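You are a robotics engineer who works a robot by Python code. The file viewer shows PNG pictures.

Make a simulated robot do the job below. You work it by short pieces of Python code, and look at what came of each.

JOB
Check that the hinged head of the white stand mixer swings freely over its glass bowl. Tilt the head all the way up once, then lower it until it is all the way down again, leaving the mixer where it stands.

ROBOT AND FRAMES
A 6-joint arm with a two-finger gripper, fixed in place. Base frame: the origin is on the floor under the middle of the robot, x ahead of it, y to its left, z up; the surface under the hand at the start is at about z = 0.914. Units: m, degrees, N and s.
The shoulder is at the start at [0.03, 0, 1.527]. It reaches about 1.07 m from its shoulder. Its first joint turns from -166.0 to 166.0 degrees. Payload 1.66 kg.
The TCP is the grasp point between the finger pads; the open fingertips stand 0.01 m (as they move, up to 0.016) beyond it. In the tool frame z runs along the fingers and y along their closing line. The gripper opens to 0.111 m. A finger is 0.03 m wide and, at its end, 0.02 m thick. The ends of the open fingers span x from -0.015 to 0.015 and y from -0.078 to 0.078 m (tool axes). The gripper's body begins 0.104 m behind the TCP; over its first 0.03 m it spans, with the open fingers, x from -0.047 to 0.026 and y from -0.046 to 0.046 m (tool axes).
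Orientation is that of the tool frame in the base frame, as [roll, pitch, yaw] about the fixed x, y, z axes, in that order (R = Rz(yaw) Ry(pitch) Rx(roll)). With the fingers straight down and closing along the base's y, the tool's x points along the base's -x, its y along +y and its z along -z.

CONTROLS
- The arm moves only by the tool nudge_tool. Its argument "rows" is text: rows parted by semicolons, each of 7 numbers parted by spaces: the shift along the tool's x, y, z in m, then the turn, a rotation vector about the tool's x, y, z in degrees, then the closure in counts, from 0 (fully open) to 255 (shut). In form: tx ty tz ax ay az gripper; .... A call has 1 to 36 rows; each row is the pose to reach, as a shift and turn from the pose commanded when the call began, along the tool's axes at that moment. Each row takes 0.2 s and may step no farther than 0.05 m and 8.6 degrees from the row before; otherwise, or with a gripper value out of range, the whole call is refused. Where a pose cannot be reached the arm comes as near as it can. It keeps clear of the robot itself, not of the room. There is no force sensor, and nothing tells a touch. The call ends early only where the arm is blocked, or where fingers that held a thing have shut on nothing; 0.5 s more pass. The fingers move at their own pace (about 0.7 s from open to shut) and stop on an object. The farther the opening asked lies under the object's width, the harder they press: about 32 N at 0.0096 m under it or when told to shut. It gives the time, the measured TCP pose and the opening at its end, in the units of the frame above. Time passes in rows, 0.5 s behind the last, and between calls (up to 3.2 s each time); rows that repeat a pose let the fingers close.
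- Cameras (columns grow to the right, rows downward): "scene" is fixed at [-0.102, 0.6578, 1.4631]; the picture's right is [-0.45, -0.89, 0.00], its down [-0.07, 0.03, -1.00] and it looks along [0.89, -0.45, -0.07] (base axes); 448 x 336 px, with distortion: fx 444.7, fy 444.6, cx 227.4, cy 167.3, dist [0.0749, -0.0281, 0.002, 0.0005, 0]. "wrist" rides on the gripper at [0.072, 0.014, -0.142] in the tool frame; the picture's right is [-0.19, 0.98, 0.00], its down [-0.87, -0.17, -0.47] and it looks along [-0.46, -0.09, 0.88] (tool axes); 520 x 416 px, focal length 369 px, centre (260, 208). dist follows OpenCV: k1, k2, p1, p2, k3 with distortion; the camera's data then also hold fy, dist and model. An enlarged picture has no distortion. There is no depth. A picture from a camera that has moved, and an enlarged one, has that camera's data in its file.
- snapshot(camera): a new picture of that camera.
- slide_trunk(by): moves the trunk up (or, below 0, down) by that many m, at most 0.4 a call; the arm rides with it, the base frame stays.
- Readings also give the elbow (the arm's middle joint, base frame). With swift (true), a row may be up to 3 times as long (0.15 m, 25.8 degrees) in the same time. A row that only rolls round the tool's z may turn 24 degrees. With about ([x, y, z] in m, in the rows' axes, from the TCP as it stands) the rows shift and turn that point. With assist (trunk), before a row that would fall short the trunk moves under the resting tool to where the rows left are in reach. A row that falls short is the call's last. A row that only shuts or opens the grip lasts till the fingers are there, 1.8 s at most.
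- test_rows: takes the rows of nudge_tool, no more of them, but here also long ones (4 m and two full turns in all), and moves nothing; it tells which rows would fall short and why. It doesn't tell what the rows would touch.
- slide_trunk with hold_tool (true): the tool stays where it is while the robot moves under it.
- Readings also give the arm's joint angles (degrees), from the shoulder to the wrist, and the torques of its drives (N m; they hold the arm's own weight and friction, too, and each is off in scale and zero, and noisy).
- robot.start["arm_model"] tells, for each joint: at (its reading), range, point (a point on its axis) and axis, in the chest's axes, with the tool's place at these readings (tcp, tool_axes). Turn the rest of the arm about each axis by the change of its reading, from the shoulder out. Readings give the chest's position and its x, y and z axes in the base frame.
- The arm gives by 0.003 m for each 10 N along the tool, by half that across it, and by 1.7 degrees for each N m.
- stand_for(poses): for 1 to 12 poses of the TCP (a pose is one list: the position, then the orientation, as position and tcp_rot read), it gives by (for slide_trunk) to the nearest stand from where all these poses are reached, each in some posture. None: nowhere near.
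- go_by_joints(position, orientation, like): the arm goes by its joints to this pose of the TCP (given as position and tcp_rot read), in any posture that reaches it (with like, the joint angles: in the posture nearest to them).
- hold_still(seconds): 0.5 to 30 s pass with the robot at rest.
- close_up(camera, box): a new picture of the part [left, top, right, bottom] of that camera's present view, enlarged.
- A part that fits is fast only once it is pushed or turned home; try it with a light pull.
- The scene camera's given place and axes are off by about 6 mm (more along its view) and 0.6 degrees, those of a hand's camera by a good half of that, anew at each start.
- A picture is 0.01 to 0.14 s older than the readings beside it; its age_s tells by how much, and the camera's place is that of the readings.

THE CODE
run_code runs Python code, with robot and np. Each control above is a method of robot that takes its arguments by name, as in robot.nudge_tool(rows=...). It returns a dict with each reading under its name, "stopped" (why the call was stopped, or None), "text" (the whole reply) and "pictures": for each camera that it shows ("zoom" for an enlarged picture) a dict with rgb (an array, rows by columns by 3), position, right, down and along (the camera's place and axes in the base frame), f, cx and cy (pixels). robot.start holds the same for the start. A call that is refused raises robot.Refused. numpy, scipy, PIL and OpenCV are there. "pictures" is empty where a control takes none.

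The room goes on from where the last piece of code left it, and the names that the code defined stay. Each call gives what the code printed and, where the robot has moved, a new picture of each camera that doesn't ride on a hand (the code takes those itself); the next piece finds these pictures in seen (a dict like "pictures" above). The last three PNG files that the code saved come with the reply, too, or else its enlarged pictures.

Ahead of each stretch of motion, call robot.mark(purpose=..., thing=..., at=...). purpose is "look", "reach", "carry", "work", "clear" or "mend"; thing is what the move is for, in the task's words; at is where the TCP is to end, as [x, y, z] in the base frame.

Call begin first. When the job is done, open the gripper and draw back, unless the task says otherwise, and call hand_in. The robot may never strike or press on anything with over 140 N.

Request:
begin()

```text
The code runs in /workdir/runs/start0.
t: 0.0
position: [0.3583, 0.2723, 1.4987]
tcp_rot: [-179.9, 0.0, -180.0]
opening: 0.1109
joint angles: [-39.6, 2.5, 0.0, 116.1, 0.0, 90.0, 39.6]
joint torques: [-0.12, -12.36, 0.53, -12.23, -0.24, -0.12, 0.1]
elbow: [0.0433, 0.0099, 1.9008]
trunk travel left (down, up): [-0.525, 0.065]
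chest position: [0.0002, 0.0004, 1.5266]
chest axes: [[1.0, 0.0004, 0.0], [-0.0004, 1.0, 0.0], [0.0, 0.0, 1.0]]
at 0 s; pictures: scene
```

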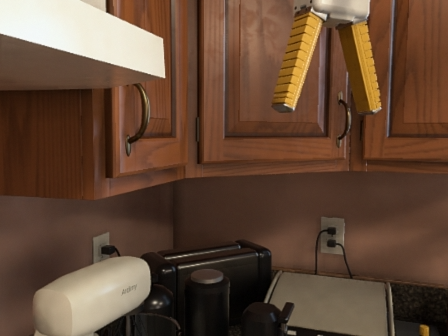

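```python
print(robot.start.keys())
print(robot.start['text'])
print(robot.start['arm_model'])
from PIL import Image
r=robot.snapshot(camera='wrist')
p=r['pictures']['wrist']
print({k:v for k,v in p.items() if k!='rgb'})
Image.fromarray(p['rgb']).resize((1040,832),Image.LANCZOS).save('w0.png')
w0=p
r=robot.snapshot(camera='scene')
p=r['pictures']['scene'];s0=p
print({k:v for k,v in p.items() if k!='rgb'})
Image.fromarray(p['rgb']).resize((1344,1008),Image.LANCZOS).save('s0.png')
r=robot.close_up(camera='scene',box=[0,216,200,336])
z0=r['pictures']['zoom']
print({k:v for k,v in z0.items() if k!='rgb'},z0['rgb'].shape)
Image.fromarray(z0['rgb']).save('z0.png')
```

```text
dict_keys(['stopped', 'text', 't', 'position', 'tcp_rot', 'opening', 'joint angles', 'joint torques', 'elbow', 'trunk travel left (down, up)', 'chest position', 'chest axes', 'pictures', 'arm_model'])
t: 0.0
position: [0.3583, 0.2723, 1.4987]
tcp_rot: [-179.9, 0.0, -180.0]
opening: 0.1109
joint angles: [-39.6, 2.5, 0.0, 116.1, 0.0, 90.0, 39.6]
joint torques: [-0.12, -12.36, 0.53, -12.23, -0.24, -0.12, 0.1]
elbow: [0.0433, 0.0099, 1.9008]
trunk travel left (down, up): [-0.525, 0.065]
chest position: [0.0002, 0.0004, 1.5266]
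chest axes: [[1.0, 0.0004, 0.0], [-0.0004, 1.0, 0.0], [0.0, 0.0, 1.0]]
{'at': [-39.59, 2.52, 0.0, 116.08, 0.0, 89.99, 39.57], 'range': [[-164.0, 164.0], [-52.0, 84.0], [0.0, 0.0], [28.0, 167.0], [-164.0, 164.0], [-115.0, 115.0], [-172.0, 172.0]], 'point': [[0.03, 0.0, -0.1675], [0.03, 0.0, 0.0], [0.0338, 0.0032, 0.1122], [0.0427, 0.0105, 0.374], [0.2819, 0.2083, 0.2221], [0.359, 0.2721, 0.2221], [0.359, 0.2721, 0.1571]], 'axis': [[0.0, 0.0, -1.0], [0.0, 0.0, 0.0], [0.0, 0.0, 0.0], [0.0, 0.0, 0.0], [0.7706, 0.6374, 0.0], [-0.6373, 0.7706, 0.0], [0.0001, 0.0, -1.0]], 'slides': [False, False, False, False, False, False, False], 'tcp': [0.359, 0.2721, -0.0278], 'tool_axes': [[-1.0, -0.0004, -0.0001], [-0.0004, 1.0, 0.0], [0.0001, 0.0, -1.0]]}
{'position': array([0.2882, 0.286 , 1.6403]), 'right': array([ 1.898e-01,  9.819e-01, -5.000e-04]), 'down': array([ 0.8652, -0.167 ,  0.4729]), 'along': array([ 0.4642, -0.0901, -0.8811]), 'f': 369.3, 'cx': 260.0, 'cy': 208.0, 'age_s': 0.022}
{'position': array([-0.102 ,  0.6578,  1.4631]), 'right': array([-0.4521, -0.892 ,  0.    ]), 'down': array([-0.0662,  0.0335, -0.9972]), 'along': array([ 0.8895, -0.4508, -0.0742]), 'f': 444.7, 'cx': 227.4, 'cy': 167.3, 'fy': 444.6, 'dist': array([ 0.0749, -0.0281,  0.002 ,  0.0005,  0.    ]), 'model': 'radial', 'age_s': 0.047}
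{'position': array([-0.102 ,  0.6578,  1.4631]), 'right': array([-0.4521, -0.892 ,  0.    ]), 'down': array([-0.0662,  0.0335, -0.9972]), 'along': array([ 0.8895, -0.4508, -0.0742]), 'f': 1014.3, 'cx': 509.7, 'cy': -51.2, 'age_s': 0.047} (333, 448, 3)
at 0 s; pictures: w0.png, s0.png, z0.png
```

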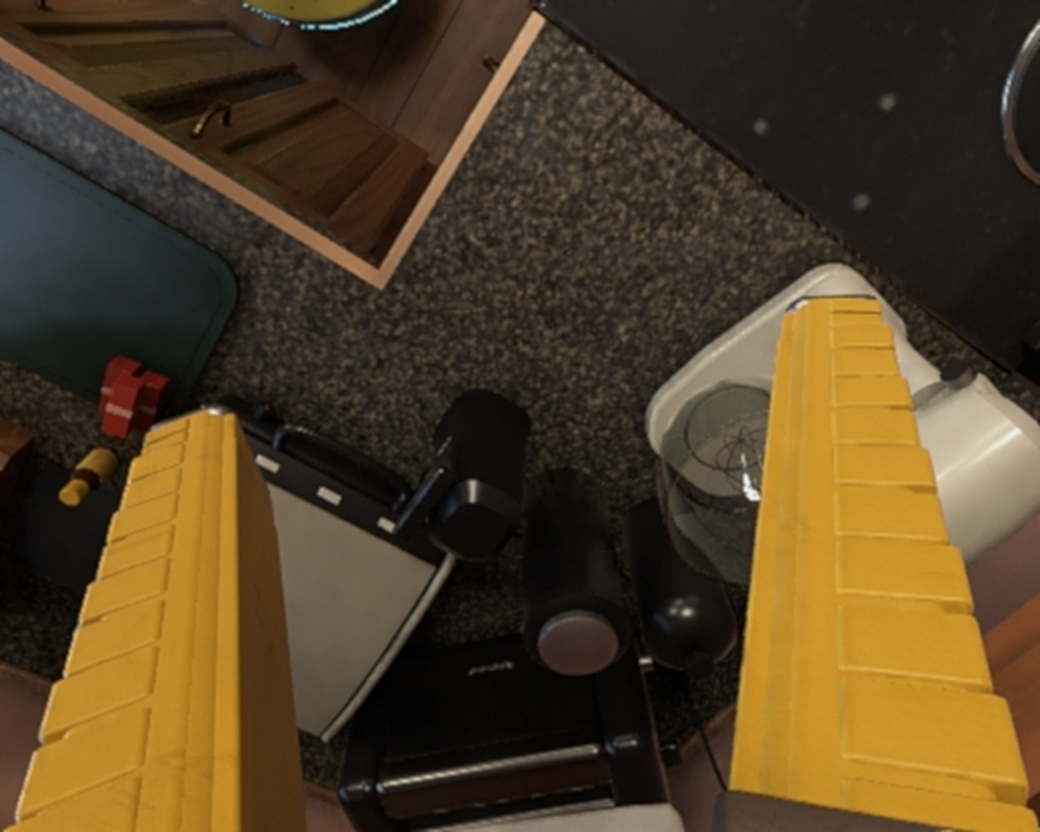

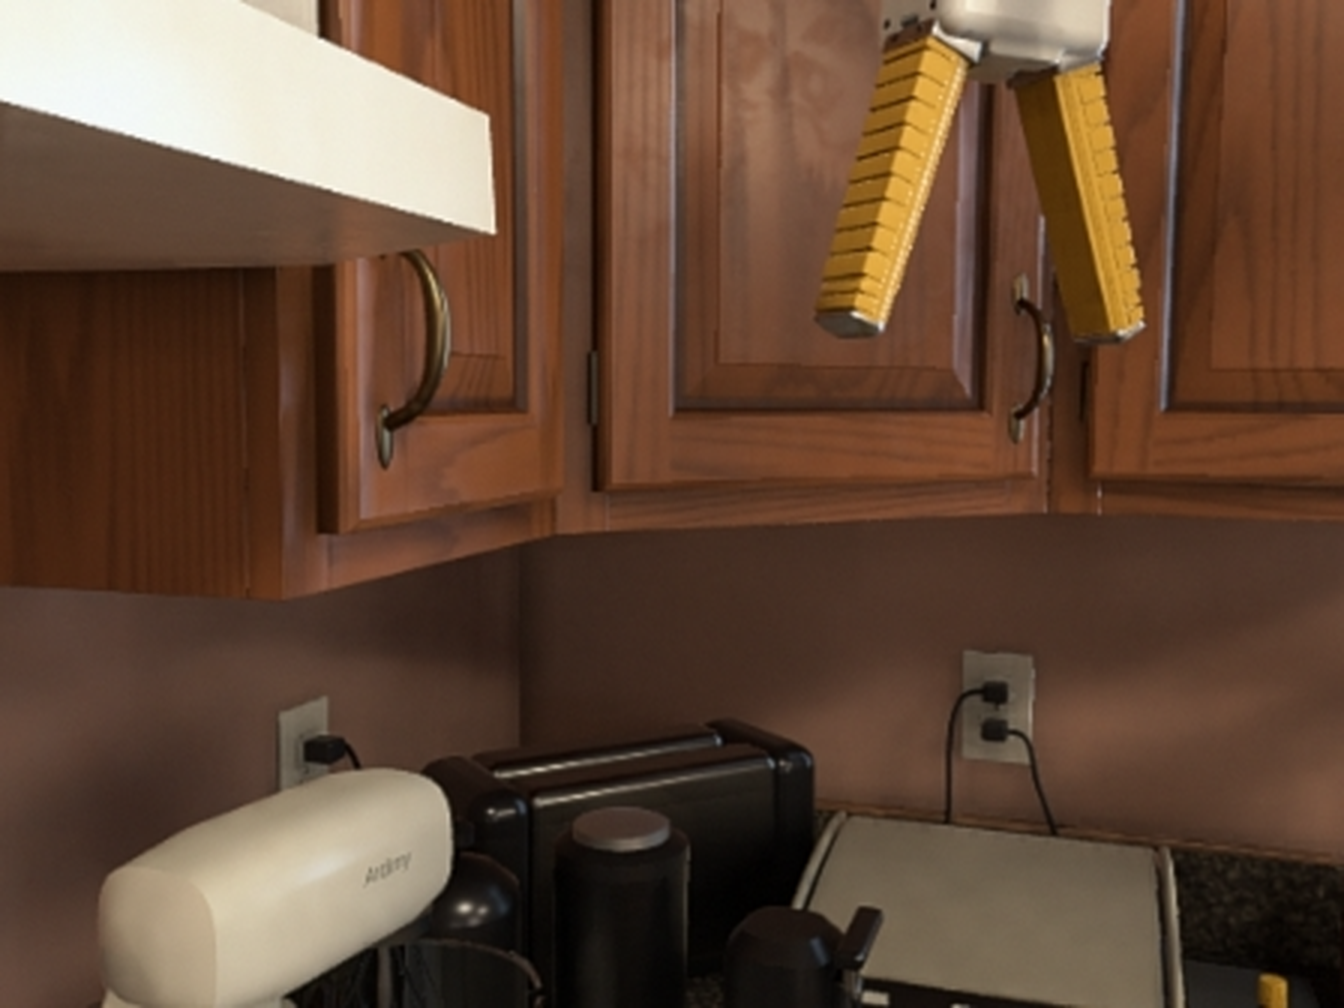

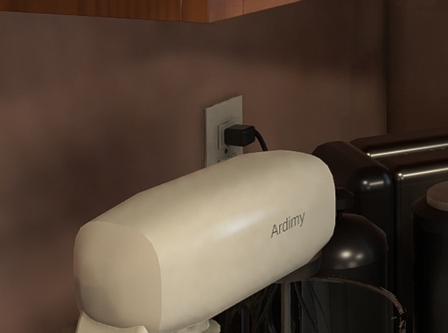

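```python
import cv2
from scipy.spatial.transform import Rotation as Rot
def ray(p,u,v):
    x=(u-p['cx'])/p['f']; y=(v-p['cy'])/p.get('fy',p['f'])
    if 'dist' in p:
        K=np.array([[p['f'],0,p['cx']],[0,p['fy'],p['cy']],[0,0,1]])
        x,y=cv2.undistortPoints(np.array([[[u,v]]],float),K,np.array(p['dist']))[0,0]
    d=x*np.array(p['right'])+y*np.array(p['down'])+np.array(p['along'])
    return np.array(p['position']),d/np.linalg.norm(d)
def onz(p,u,v,z):
    o,d=ray(p,u,v); return o+d*(z-o[2])/d[2]
def proj(p,P):
    P=np.atleast_2d(P)-np.array(p['position'])
    x=P@p['right'];y=P@p['down'];z=P@p['along']
    x=x/z;y=y/z
    if 'dist' in p:
        k1,k2,p1,p2,k3=p['dist'];r2=x*x+y*y
        s=1+k1*r2+k2*r2*r2+k3*r2**3
        x,y=x*s+2*p1*x*y+p2*(r2+2*x*x), y*s+p1*(r2+2*y*y)+2*p2*x*y
    return np.c_[x*p['f']+p['cx'],y*p.get('fy',p['f'])+p['cy']]
def tri(*rs):
    A=np.zeros((3,3));b=np.zeros(3)
    for o,d in rs:
        M=np.eye(3)-np.outer(d,d);A+=M;b+=M@o
    P=np.linalg.solve(A,b)
    return P,[np.linalg.norm(np.cross(P-o,d)) for o,d in rs]
def save(p,name,s=2):
    im=Image.fromarray(p['rgb']);im.resize((int(im.width*s),int(im.height*s)),Image.LANCZOS).save(name)
def zoom(cam,box,name=None,s=2):
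    z=robot.close_up(camera=cam,box=box)['pictures']['zoom']
    if name: save(z,name,s)
    return z
np.set_printoptions(precision=4,suppress=True)
zs=zoom('scene',[20,236,170,336],'a.png',2.5)
zw=zoom('wrist',[310,120,520,310],'b.png',2.5)
zw2=zoom('wrist',[420,150,520,300],'c.png',2)
print(zs['rgb'].shape,zw['rgb'].shape,zw2['rgb'].shape)
for uv in [(650,410),(835,265),(545,15),(381,287),(1030,375)]:
    print(uv,onz(w0,uv[0]/2,uv[1]/2,0.92))
```

```text
(333, 448, 3) (416, 520, 3) (416, 520, 3)
(650, 410) [0.6875 0.3544 0.92  ]
(835, 265) [0.5594 0.5532 0.92  ]
(545, 15) [0.2888 0.3074 0.92  ]
(381, 287) [0.4955 0.1023 0.92  ]
(1030, 375) [0.7225 0.7599 0.92  ]
at 0 s; pictures: a.png, b.png, c.png
```

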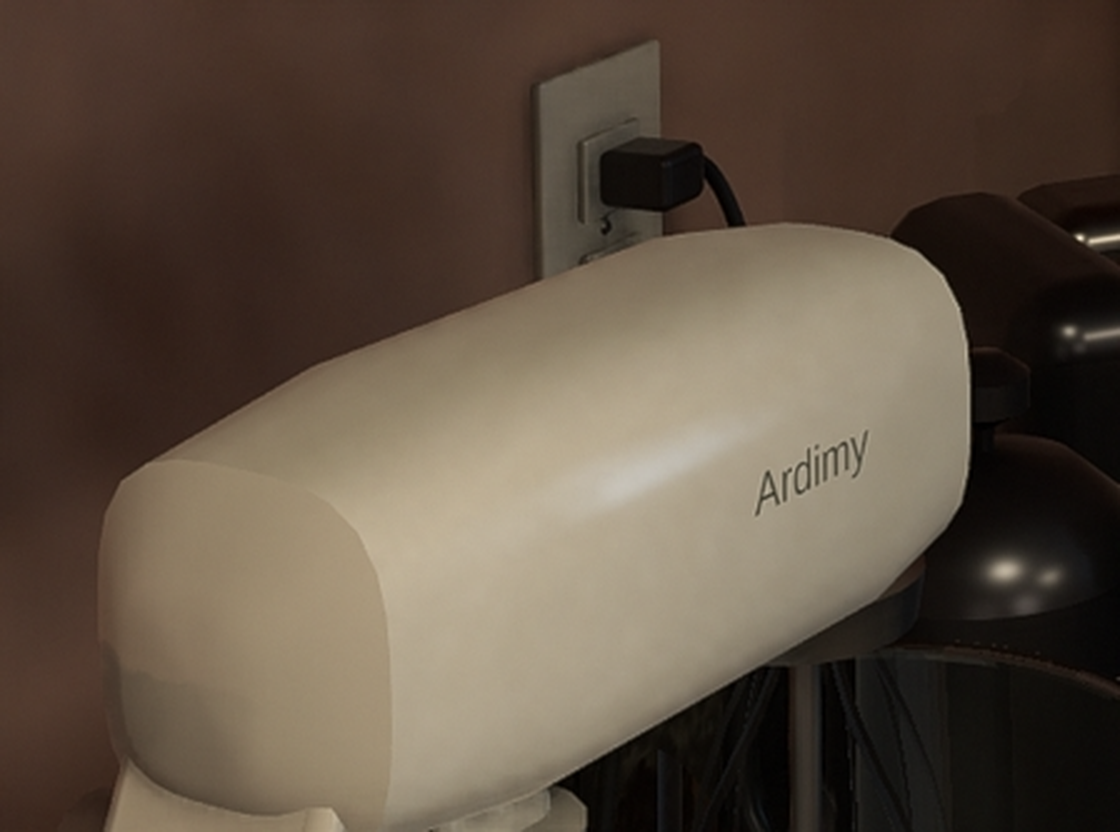

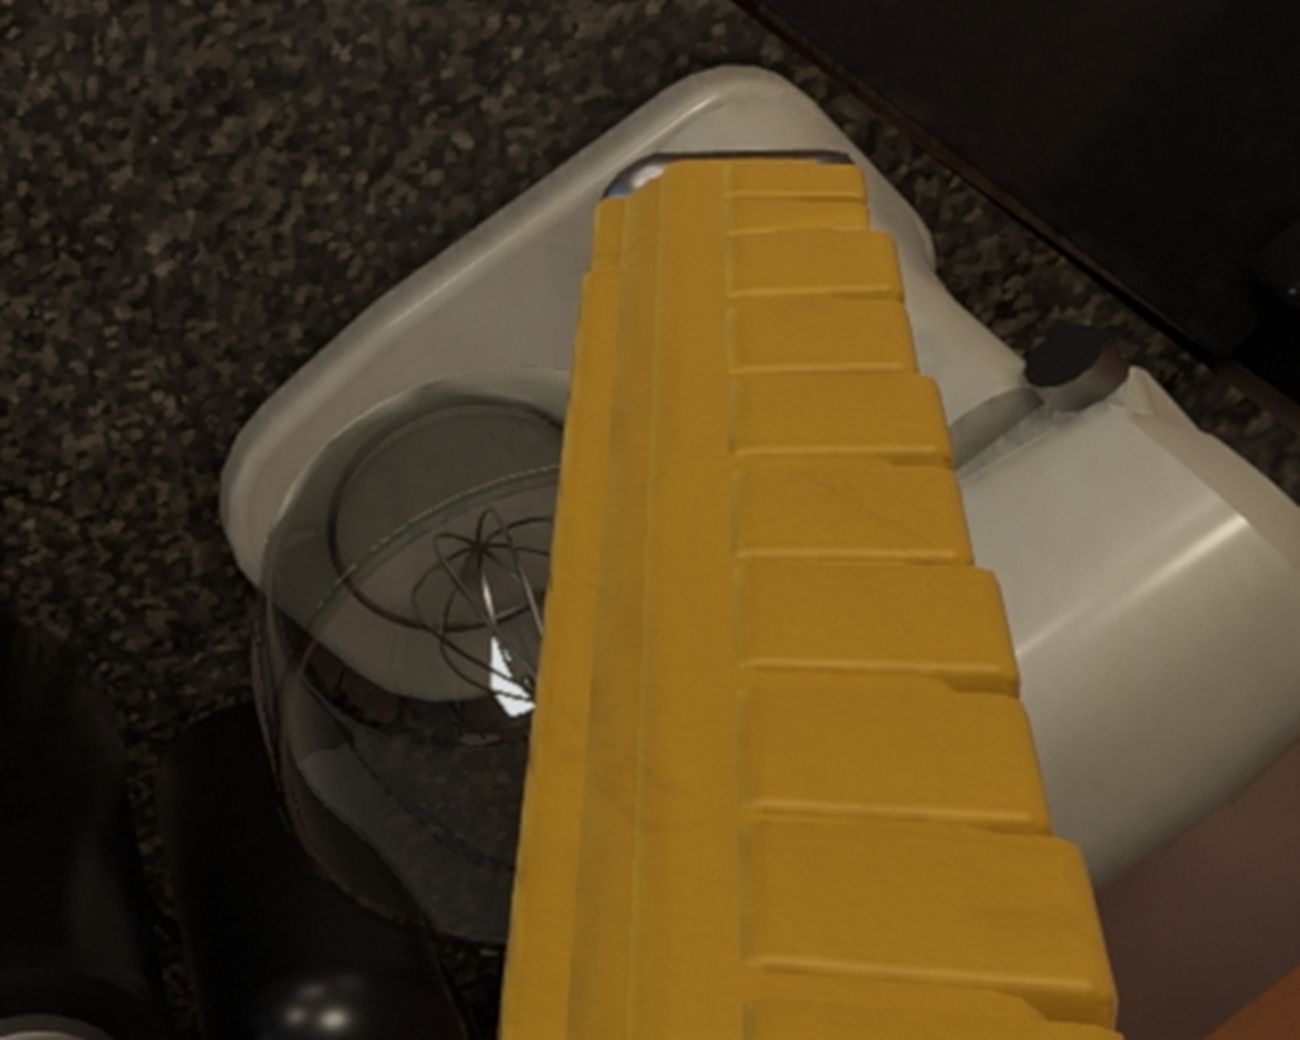

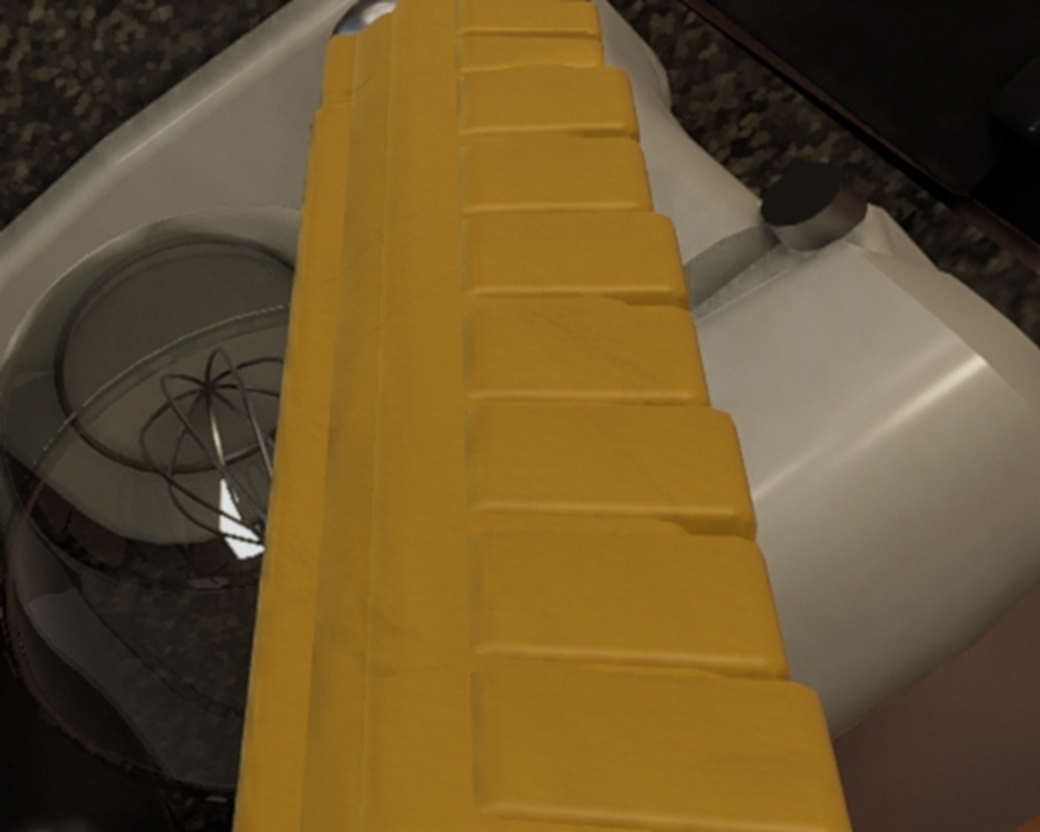

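```python
print('bracket',tri(ray(zs,333/2.5,810/2.5),ray(zw2,872/2,207/2)))
print('corner top',tri(ray(zs,360/2.5,535/2.5),ray(zw2,985/2,360/2)))
for z in (0.914,0.93,0.94):
    print(z,[onz(zw,u/2.5,v/2.5,z) for u,v in [(260,405),(690,75),(790,80),(930,230),(222,490),(255,580)]])
print('whisk tip', [onz(zw,482/2.5,548/2.5,z) for z in (0.95,0.97)])
zw3=zoom('wrist',[420,280,520,416],'a.png',2)
zs2=zoom('scene',[0,0,230,220],'b.png',3)
zw4=zoom('wrist',[180,180,400,416],'c.png',2)
```

```text
bracket (array([0.5752, 0.5742, 1.1629]), [np.float64(0.008939505862035318), np.float64(0.008939505862035306)])
corner top (array([0.5883, 0.5696, 1.2154]), [np.float64(0.004678391738861339), np.float64(0.004678391738861397)])
0.914 [array([0.6657, 0.3687, 0.914 ]), array([0.5608, 0.5378, 0.914 ]), array([0.5697, 0.5739, 0.914 ]), array([0.6399, 0.6276, 0.914 ]), array([0.7013, 0.3495, 0.914 ]), array([0.7467, 0.3583, 0.914 ])]
0.93 [array([0.6574, 0.3669, 0.93  ]), array([0.5548, 0.5322, 0.93  ]), array([0.5635, 0.5676, 0.93  ]), array([0.6322, 0.6201, 0.93  ]), array([0.6922, 0.3481, 0.93  ]), array([0.7366, 0.3568, 0.93  ])]
0.94 [array([0.6522, 0.3657, 0.94  ]), array([0.551 , 0.5287, 0.94  ]), array([0.5596, 0.5636, 0.94  ]), array([0.6273, 0.6154, 0.94  ]), array([0.6865, 0.3472, 0.94  ]), array([0.7303, 0.3558, 0.94  ])]
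whisk tip [array([0.7262, 0.4442, 0.95  ]), array([0.7135, 0.4396, 0.97  ])]
at 0 s; pictures: a.png, b.png, c.png
```

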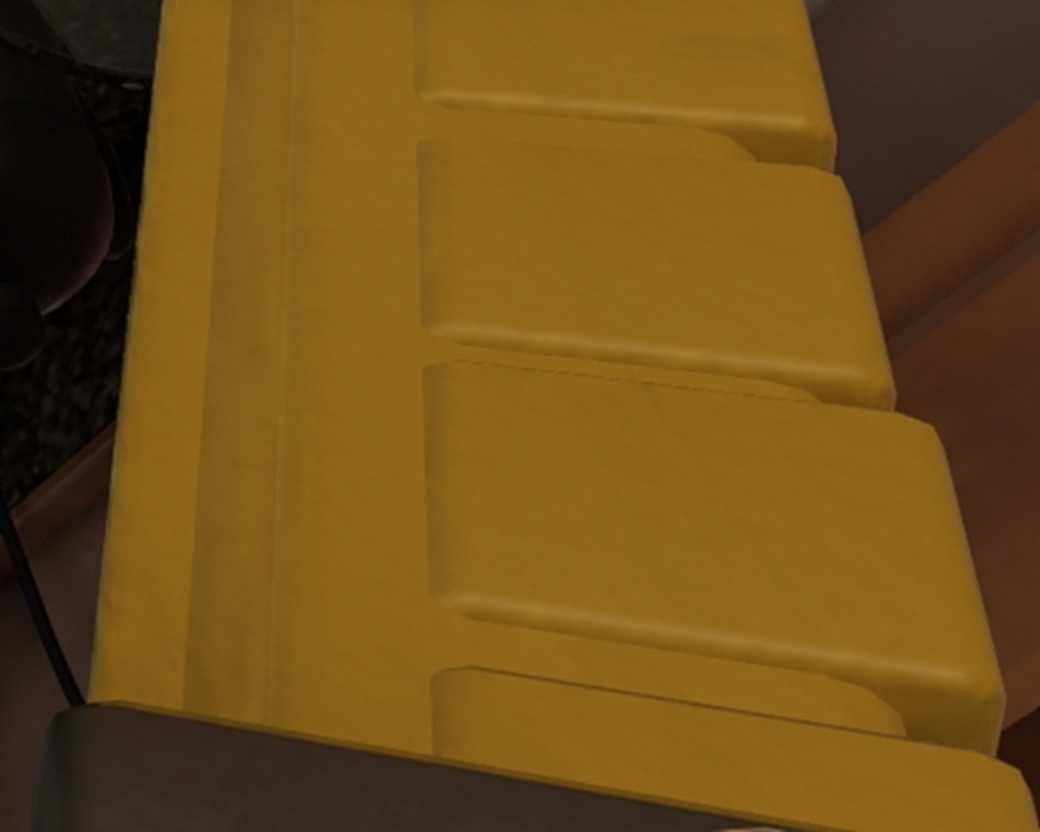

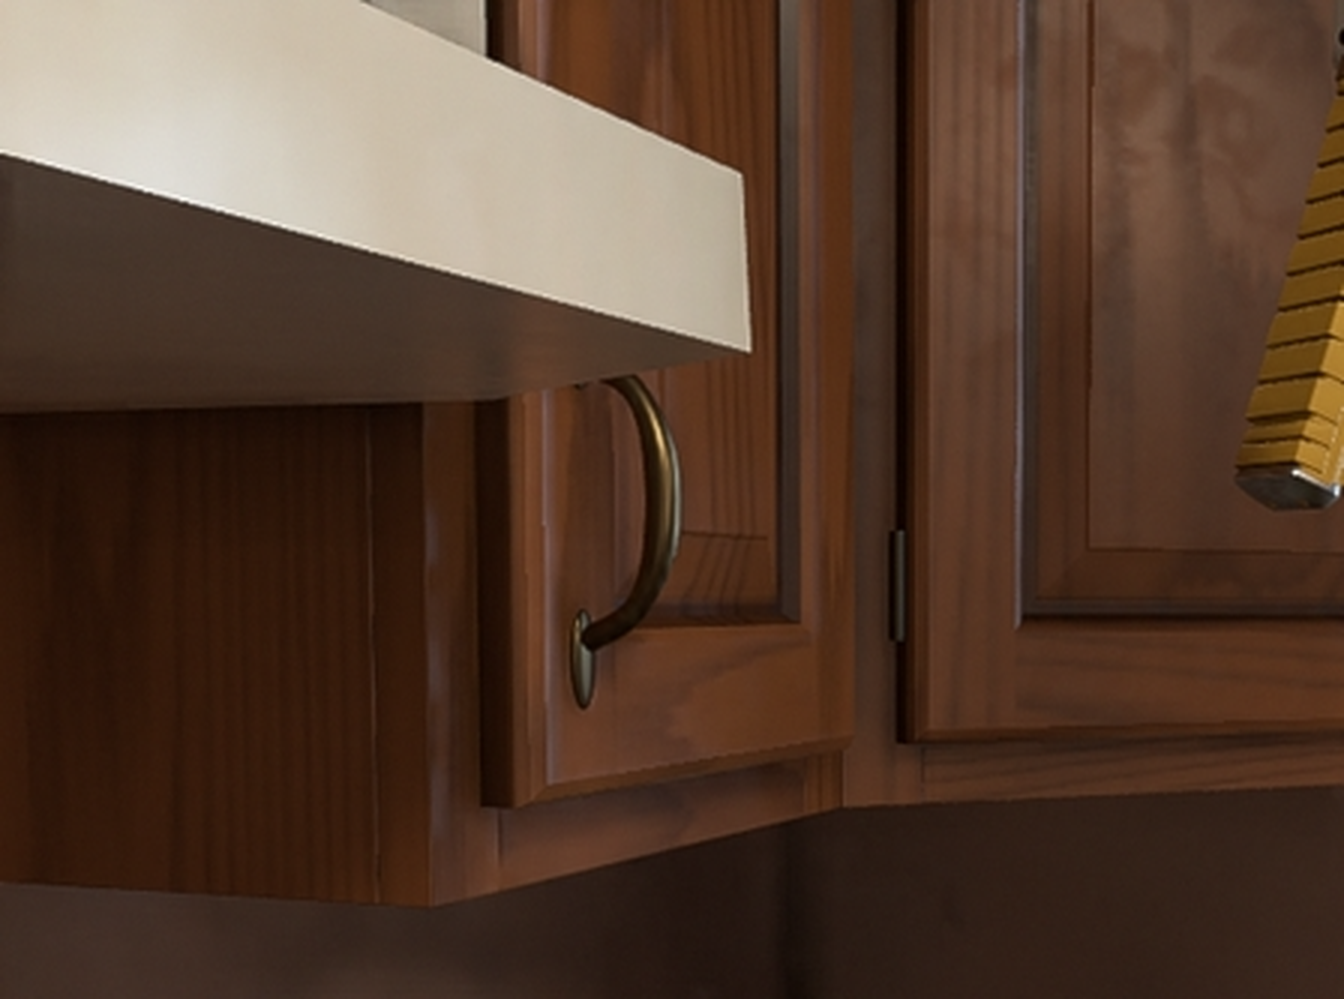

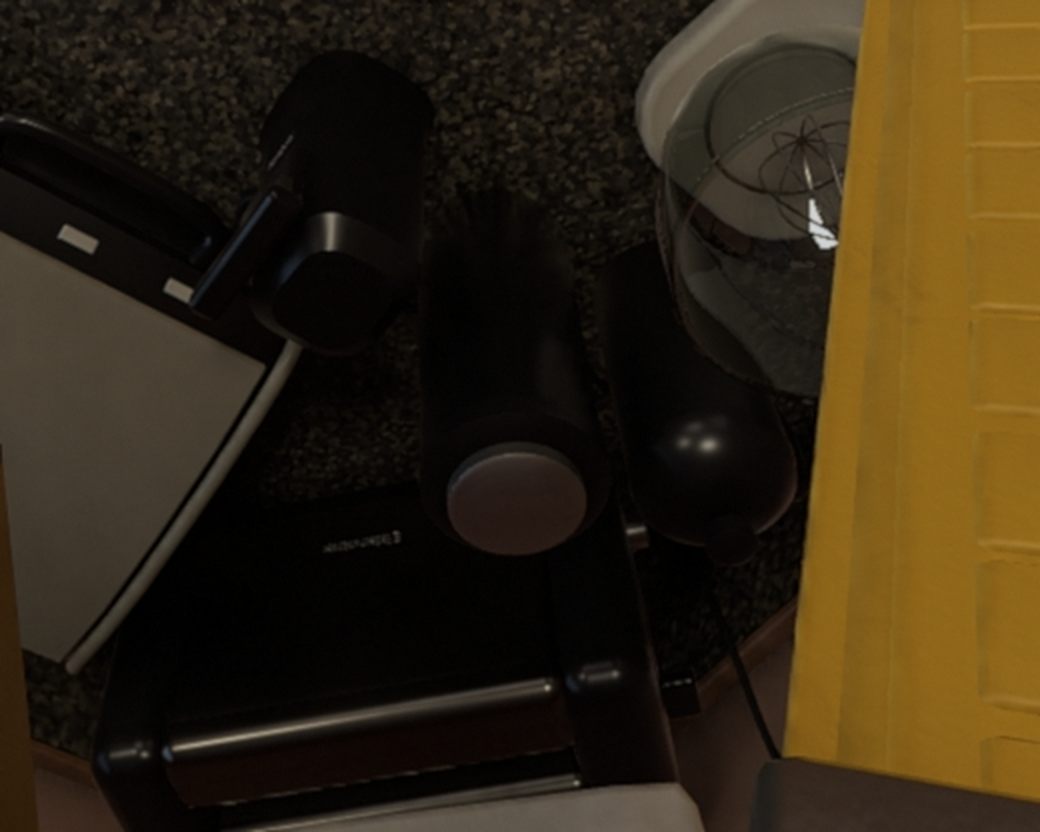

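```python
def plane(p,a,b):
    o,d1=ray(p,*a);_,d2=ray(p,*b);n=np.cross(d1,d2);return o,n/np.linalg.norm(n)
def hit(r,pl):
    o,d=r;q,n=pl;return o+d*((q-o)@n)/(d@n)
pl=plane(zw3,(862/2,232/2),(1040/2,100/2))
print('dir from wrist',np.cross(pl[1],[0,0,1]))
pls=plane(zs2,(433/3,905/3),(843/3,808/3)); d=np.cross(pls[1],[0,0,1]);print('dir scene',d/np.linalg.norm(d))
for uv in [(433,905),(843,808)]:
    print(hit(ray(zs2,uv[0]/3,uv[1]/3),pl))
print('grinder top',tri(ray(s0,621/3,826/3),ray(zw4,516/2,503/2)))
print('knob',tri(ray(zs,990/2.5,365/2.5),ray(zw4,732/2,542/2)))
print('can opener lever tip',tri(ray(s0,870/3,912/3),ray(zw4,203/2,308/2)))
print('oven corner',tri(ray(s0,840/3,815/3),ray(zw4,70/2,668/2)))
for z in (1.33,1.35,1.37):
    print(z,[onz(s0,u/3,v/3,z) for u,v in [(0,587),(283,600),(555,535),(1048,514),(1343,520)]])
pls=plane(zs2,(0,153/3),(750/3,351/3)); d=np.cross(pls[1],[0,0,1]);print('dir hood',d/np.linalg.norm(d))
```

```text
dir from wrist [ 0.4315 -0.4471  0.    ]
dir scene [-0.7093  0.7049  0.    ]
[0.4941 0.55   1.3774]
[0.6852 0.3483 1.3795]
grinder top (array([0.8019, 0.2458, 1.1411]), [np.float64(0.0057690670082763615), np.float64(0.005769067008276118)])
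knob (array([0.8514, 0.3557, 1.1429]), [np.float64(0.007026286968679245), np.float64(0.007026286968679416)])
can opener lever tip (array([0.6811, 0.1024, 1.0936]), [np.float64(0.005614984235060488), np.float64(0.005614984235060618)])
oven corner (array([ 0.9845, -0.0767,  1.0536]), [np.float64(0.008056325588067062), np.float64(0.008056325588067062)])
1.33 [array([0.985 , 0.6577, 1.33  ]), array([0.8216, 0.4918, 1.33  ]), array([1.1507, 0.1667, 1.33  ]), array([ 1.1251, -0.4539,  1.33  ]), array([ 0.9201, -0.6952,  1.33  ])]
1.35 [array([0.8217, 0.6577, 1.35  ]), array([0.6828, 0.5167, 1.35  ]), array([0.9625, 0.2405, 1.35  ]), array([ 0.9407, -0.2869,  1.35  ]), array([ 0.7666, -0.4919,  1.35  ])]
1.37 [array([0.6583, 0.6577, 1.37  ]), array([0.544 , 0.5417, 1.37  ]), array([0.7743, 0.3143, 1.37  ]), array([ 0.7564, -0.1198,  1.37  ]), array([ 0.613 , -0.2886,  1.37  ])]
dir hood [ 0.7015 -0.7127  0.    ]
at 0 s; pictures: none, as the robot has not moved
```

```python
def axes(head,pitch,roll):
    # tool z at heading/pitch(down); roll 0: tool x to the right (mixer nose), tool y down
    h,p=np.radians([head,pitch])
    z=np.array([np.cos(h)*np.cos(p),np.sin(h)*np.cos(p),-np.sin(p)])
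    x=np.array([np.sin(h),-np.cos(h),0]);y=np.cross(z,x)
    return np.c_[x,y,z]@Rot.from_euler('z',roll,degrees=True).as_matrix()
def rpy(R): return Rot.from_matrix(R).as_euler('xyz',degrees=True)
def Rm(e): return Rot.from_euler('xyz',e,degrees=True).as_matrix()
def ik(P,R,zc):
    W=P-0.25*R[:,2]-np.array([0.03,0,zc])
    h=np.arctan2(W[1],W[0]);r=np.hypot(W[0],W[1])-0.1;z=W[2]
    a,b=0.3744,0.3456;D=np.hypot(r,z);al=np.arctan2(r,z)
    q2=al-np.arccos((a*a+D*D-b*b)/(2*a*D));q4=al+np.arccos((b*b+D*D-a*a)/(2*b*D))
    Rl=Rot.from_euler('z',-h).as_matrix()@R
    R0=np.c_[[0,0,-1],[0,1,0],[1,0,0]]
    e=Rot.from_matrix(Rl@R0.T).as_euler('XYX',degrees=True)
    return np.array([-np.degrees(h),np.degrees(q2),0,np.degrees(q4),*e])
print(ik(np.array(robot.start['position']),Rm(robot.start['tcp_rot']),1.5266))
G=np.array([0.70,0.44,1.19])
poses=[]
for back,pit in ((0.26,25),(0.0,12)):
    R=axes(32,pit,0);P=G-back*R[:,2]
    print(P,rpy(R))
    for zc in (1.5266,1.35,1.28): print(zc,ik(P,R,zc))
    poses.append([*P,*rpy(R)])
R=axes(32,12,-40);P=np.array([0.66,0.5,1.29]);poses.append([*P,*rpy(R)]);print(ik(P,R,1.28))
print(robot.stand_for(poses=[[float(v) for v in p] for p in poses])['text'])
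for i in range(4):
    r=robot.snapshot(camera='scene');print(r['text'])
```

```text
[-39.7182   2.5107   0.     116.0812  -0.0769  90.0639  39.7182]
[0.5002 0.3151 1.2999] [-115.    0.  -58.]
1.5266 [-35.0542  54.3      0.     190.7431  -6.5184  25.174  -82.8044]
1.35 [-35.0542  13.1237   0.     153.4246  -6.5184  25.174  -82.8044]
1.28 [-35.0542  -0.0278   0.     136.0623  -6.5184  25.174  -82.8044]
[0.7  0.44 1.19] [-102.    0.  -58.]
1.5266 [-33.8613  82.3121   0.     165.5774  -8.6881  12.1414 -81.1163]
1.35 [-33.8613  56.6285   0.     155.2946  -8.6881  12.1414 -81.1163]
1.28 [-33.8613  47.0494   0.     148.0127  -8.6881  12.1414 -81.1163]
[-41.2336  35.3506   0.     134.7699 -37.0495  15.0999 -91.978 ]
by: -0.2
taken
taken
taken
taken
at 0 s; pictures: scene
```

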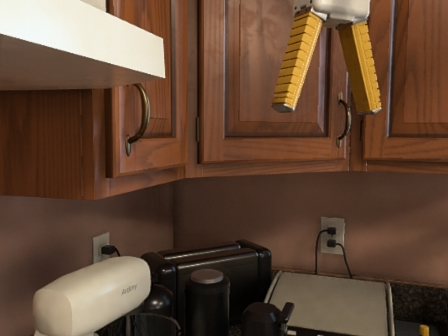

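```python
def rows_for(path,P0,R0):
    out=[]
    for P,R,g in path:
        t=R0.T@(P-P0);a=Rot.from_matrix(R0.T@R).as_rotvec(degrees=True)
        out.append(' '.join(f'{v:.5f}' for v in (*t,*a))+f' {int(round(g))}')
    return '; '.join(out)
def line(P0,R0,g0,P1,R1,g1,n,ease=True):
    rv=Rot.from_matrix(R0.T@R1).as_rotvec();out=[]
    for i in range(1,n+1):
        s=i/n
        if ease: s=0.5*s+0.5*(3*s*s-2*s**3)
        out.append((P0+(P1-P0)*s,R0@Rot.from_rotvec(rv*s).as_matrix(),g0+(g1-g0)*s))
    return out
log=[]
def go(path):
    global Pc,Rc,gc,last
    last=robot.nudge_tool(rows=rows_for(path,Pc,Rc))
    Pc,Rc,gc=path[-1]
    print(last['text']);print('stopped',last['stopped'],'err mm',(np.array(last['position'])-Pc)*1000)
    log.append((Pc,Rc,gc,last));return last
RL=axes(32,25,0);PL=G-0.26*RL[:,2]
robot.mark(purpose='reach',thing='head of the stand mixer',at=[float(v) for v in PL])
r=robot.slide_trunk(by=-0.25);print(r['text'])
w1=robot.snapshot(camera='wrist')['pictures']['wrist'];save(w1,'a.png')
Pc=np.array(r['position']);Rc=Rm(r['tcp_rot']);gc=0
path=line(Pc,Rc,0,PL,RL,0,21)
t=robot.test_rows(rows=rows_for(path,Pc,Rc));print(t)
for P,R,g in path[::4]: print(ik(P,R,r['chest position'][2]))
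```

```text
t: 3.4
position: [0.3583, 0.2714, 1.2501]
tcp_rot: [-179.9, 0.0, -180.0]
opening: 0.1109
joint angles: [-39.6, 2.4, 0.0, 115.8, 0.0, 90.0, 39.5]
joint torques: [-0.52, -12.2, 0.55, -11.87, -0.21, -0.11, 0.13]
elbow: [0.0406, 0.0089, 1.6512]
trunk travel left (down, up): [-0.275, 0.315]
chest position: [0.0003, -0.0001, 1.2772]
chest axes: [[1.0, 0.0, -0.0001], [0.0, 1.0, 0.0], [0.0001, 0.0, 1.0]]
{'stopped': None, 'text': 'every row is in reach', 'every row is in reach': '', 'pictures': {}}
[-40.554    2.3114   0.     115.7276  -2.0267  89.2788  37.6809]
[-45.514    1.5285   0.     115.7442 -13.375   83.7348  25.8448]
[-49.6827  -0.5187   0.     118.896  -26.6814  73.3554   8.756 ]
[-49.0798  -2.8121   0.     125.03   -35.3993  56.769  -13.33  ]
[-42.4898  -2.816    0.     131.4605 -30.4392  36.9448 -43.3398]
[-35.0542  -0.4693   0.     135.3943  -6.5184  25.174  -82.8044]
at 3 s; pictures: scene, a.png
```

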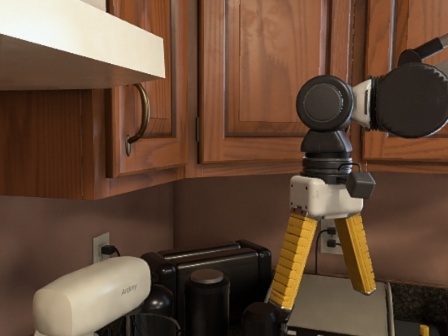

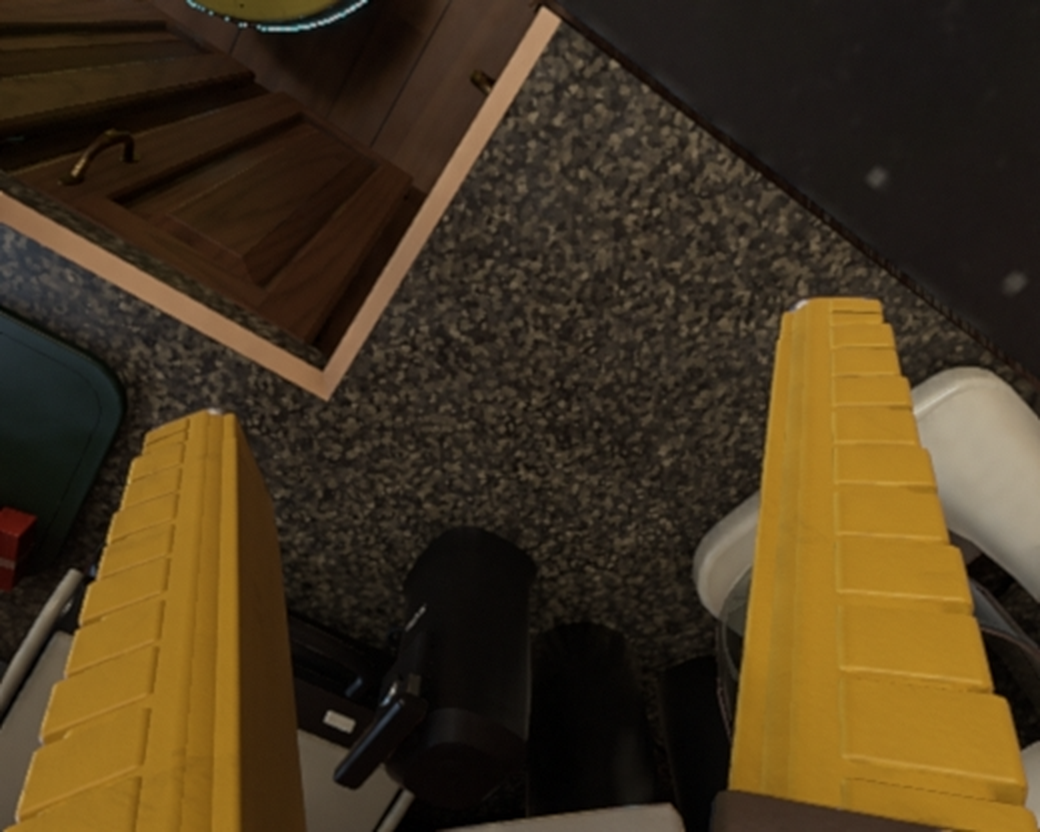

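```python
s1=seen['scene'];r1=r
zs1=zoom('scene',[250,160,400,320])
go(path)
w2=robot.snapshot(camera='wrist')['pictures']['wrist'];save(w2,'a.png')
```

```text
t: 8.0
position: [0.5019, 0.3155, 1.299]
tcp_rot: [-114.8, 0.1, -58.0]
opening: 0.1109
joint angles: [-35.1, 0.1, 0.0, 135.9, -6.7, 24.9, -82.7]
joint torques: [-0.24, -10.99, 0.54, -11.22, -0.42, -1.45, 0.12]
elbow: [0.0317, -0.0002, 1.6524]
joints allow a turn about the tool's z of: [250.0, -90.0]
trunk travel left (down, up): [-0.275, 0.315]
chest position: [0.0001, -0.0001, 1.2777]
chest axes: [[1.0, 0.0, 0.0001], [0.0, 1.0, 0.0], [-0.0001, 0.0, 1.0]]
stopped None err mm [ 1.7341  0.3702 -0.8807]
at 8 s; pictures: scene, a.png
```

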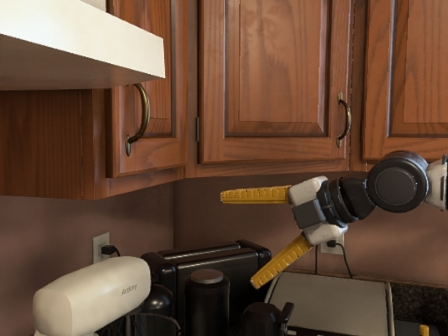

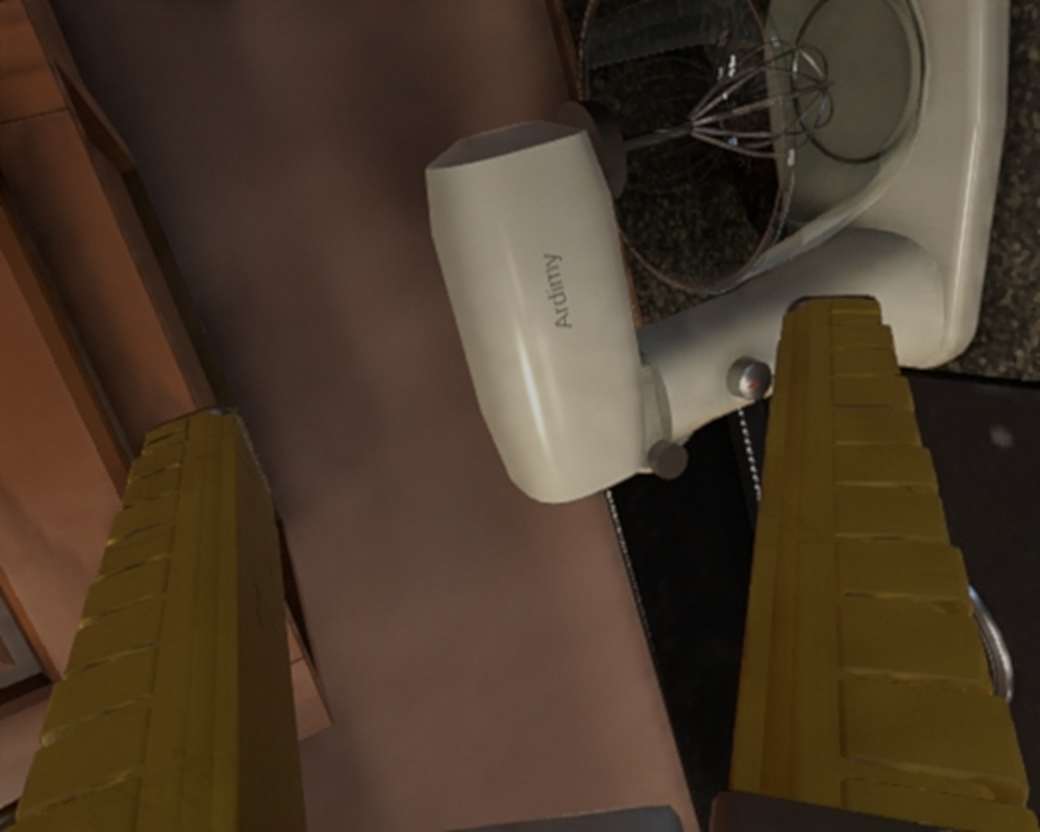

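```python
s2=seen['scene'];r2=last
def saveg(p,name,s=2,g=0.7):
    a=(255*(p['rgb']/255.)**g).astype(np.uint8)
    im=Image.fromarray(a);im.resize((int(im.width*s),int(im.height*s)),Image.LANCZOS).save(name)
za=zoom('wrist',[200,30,350,150]);saveg(za,'a.png')
zb=zoom('wrist',[290,160,400,248]);saveg(zb,'b.png')
zc=zoom('wrist',[170,30,470,270]);saveg(zc,'c.png',2.5)
zs3=zoom('scene',[200,170,360,300])
zd=zoom('wrist',[270,0,520,200])
```

```text
at 8 s; pictures: a.png, b.png, c.png
```

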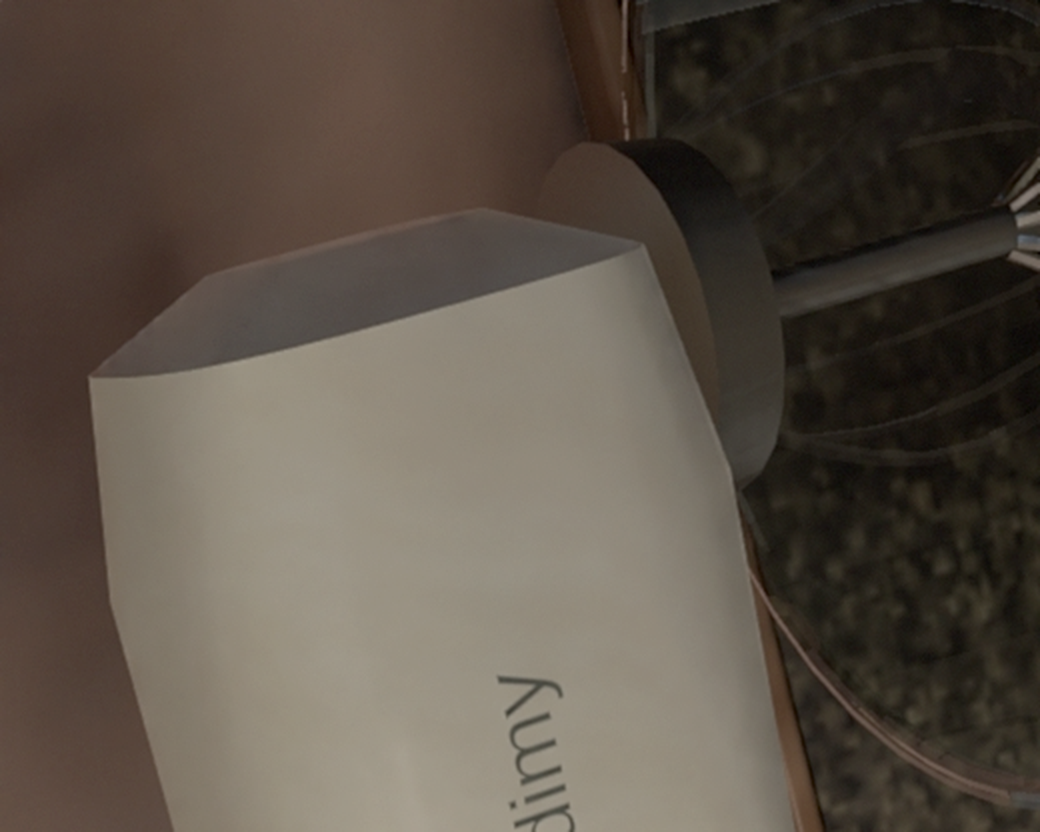

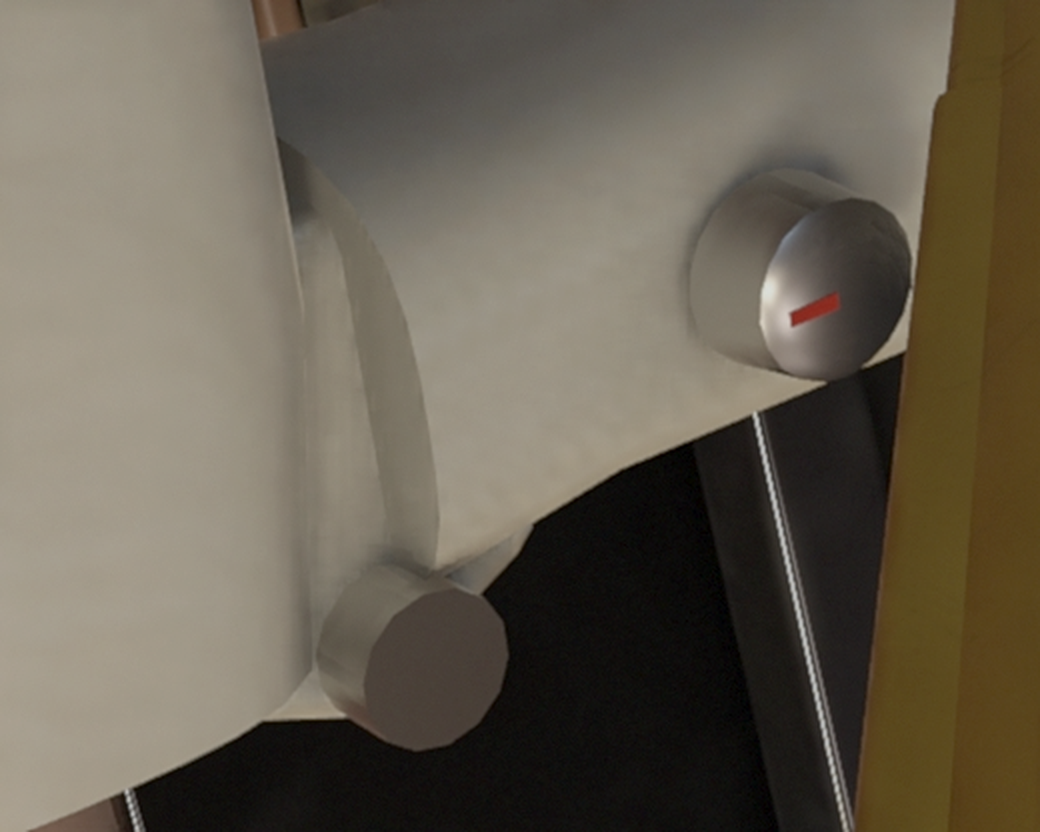

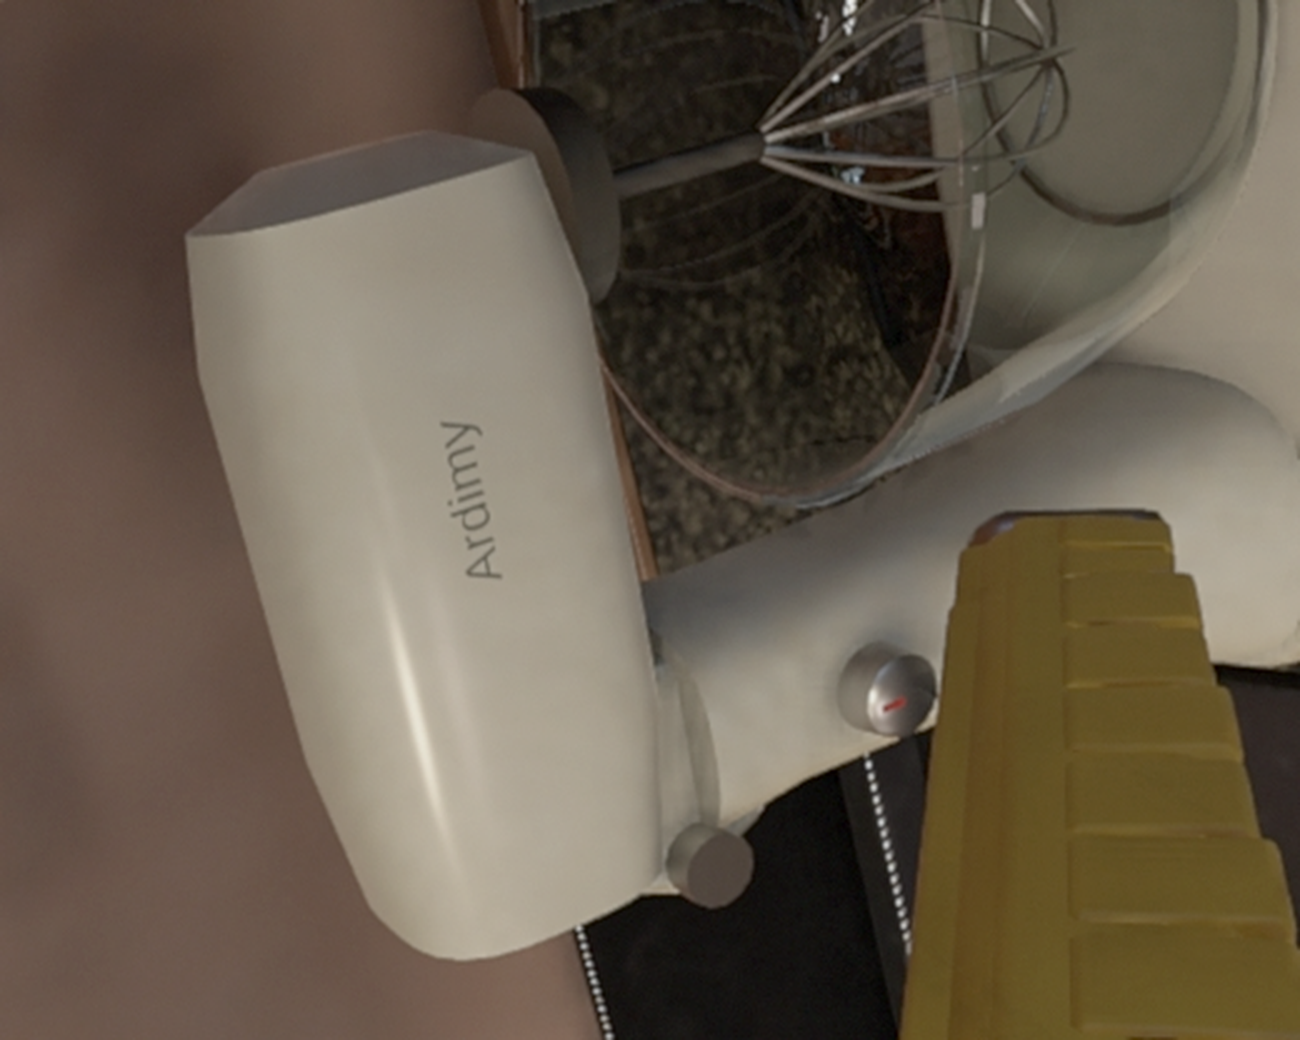

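```python
print('pin',tri(ray(zw2,400,97.5),ray(zb,218,333.5)))
print('whisk',tri(ray(zw,482/2.5,548/2.5),ray(zc,1052/2.5,56/2.5)))
print('A',tri(ray(zs,756/2.5,514/2.5),ray(zc,501/2.5,578/2.5)))
print('y',tri(ray(zs,868/2.5,428/2.5),ray(za,498/2,677/2)))
print('counter',tri(ray(w0,381/2,287/2),ray(w1,327/2,399/2)),tri(ray(w0,546/2,19/2),ray(w1,561/2,19/2)))
print('dot',tri(ray(w0,861/2,201/2),ray(w1,1015/2,281/2),ray(w2,1001/2,435/2)))
def overlay(p,pts,name,s=3,g=0.7,lines=(),col=(0,255,0)):
    a=(255*(p['rgb']/255.)**g).astype(np.uint8)
    a=cv2.resize(a,None,fx=s,fy=s,interpolation=cv2.INTER_CUBIC)
    if len(pts):
        for u,v in proj(p,np.array(pts)): cv2.circle(a,(int(u*s),int(v*s)),3,col,-1)
    for L in lines:
        cv2.polylines(a,[(proj(p,np.array(L))*s).astype(np.int32)],False,col,1,cv2.LINE_AA)
    Image.fromarray(a).save(name)
def tips(r):
    R=Rm(r['tcp_rot']);return [np.array(r['position'])+R@np.array([x,y,z]) for x in (-0.012,0.012) for y,z in ((-0.0555,0.01),(0.0555,0.01),(0.078,0.0),(-0.078,0.0))]
overlay(zs1,tips(r1),'a.png');overlay(zs3,tips(r2),'b.png');saveg(zd,'c.png')
```

```text
pin (array([0.5644, 0.5499, 1.1559]), [np.float64(0.0012497454365571104), np.float64(0.0012497454365570579)])
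whisk (array([0.6977, 0.4348, 0.9917]), [np.float64(0.00180881649965989), np.float64(0.001808816499659922)])
A (array([0.6299, 0.4843, 1.1944]), [np.float64(0.0005923490490838574), np.float64(0.0005923490490840702)])
y (array([0.6544, 0.4521, 1.2013]), [np.float64(0.0008401072967583493), np.float64(0.0008401072967585216)])
counter (array([0.4996, 0.1003, 0.9084]), [np.float64(0.0011935488325312924), np.float64(0.001193548832531185)]) (array([0.2907, 0.3051, 1.0079]), [np.float64(0.0007193279567369911), np.float64(0.0007193279567370303)])
dot (array([0.4953, 0.572 , 0.9344]), [np.float64(0.000992691942512132), np.float64(0.00413219220706163), np.float64(0.003914318647745465)])
at 8 s; pictures: a.png, b.png, c.png
```

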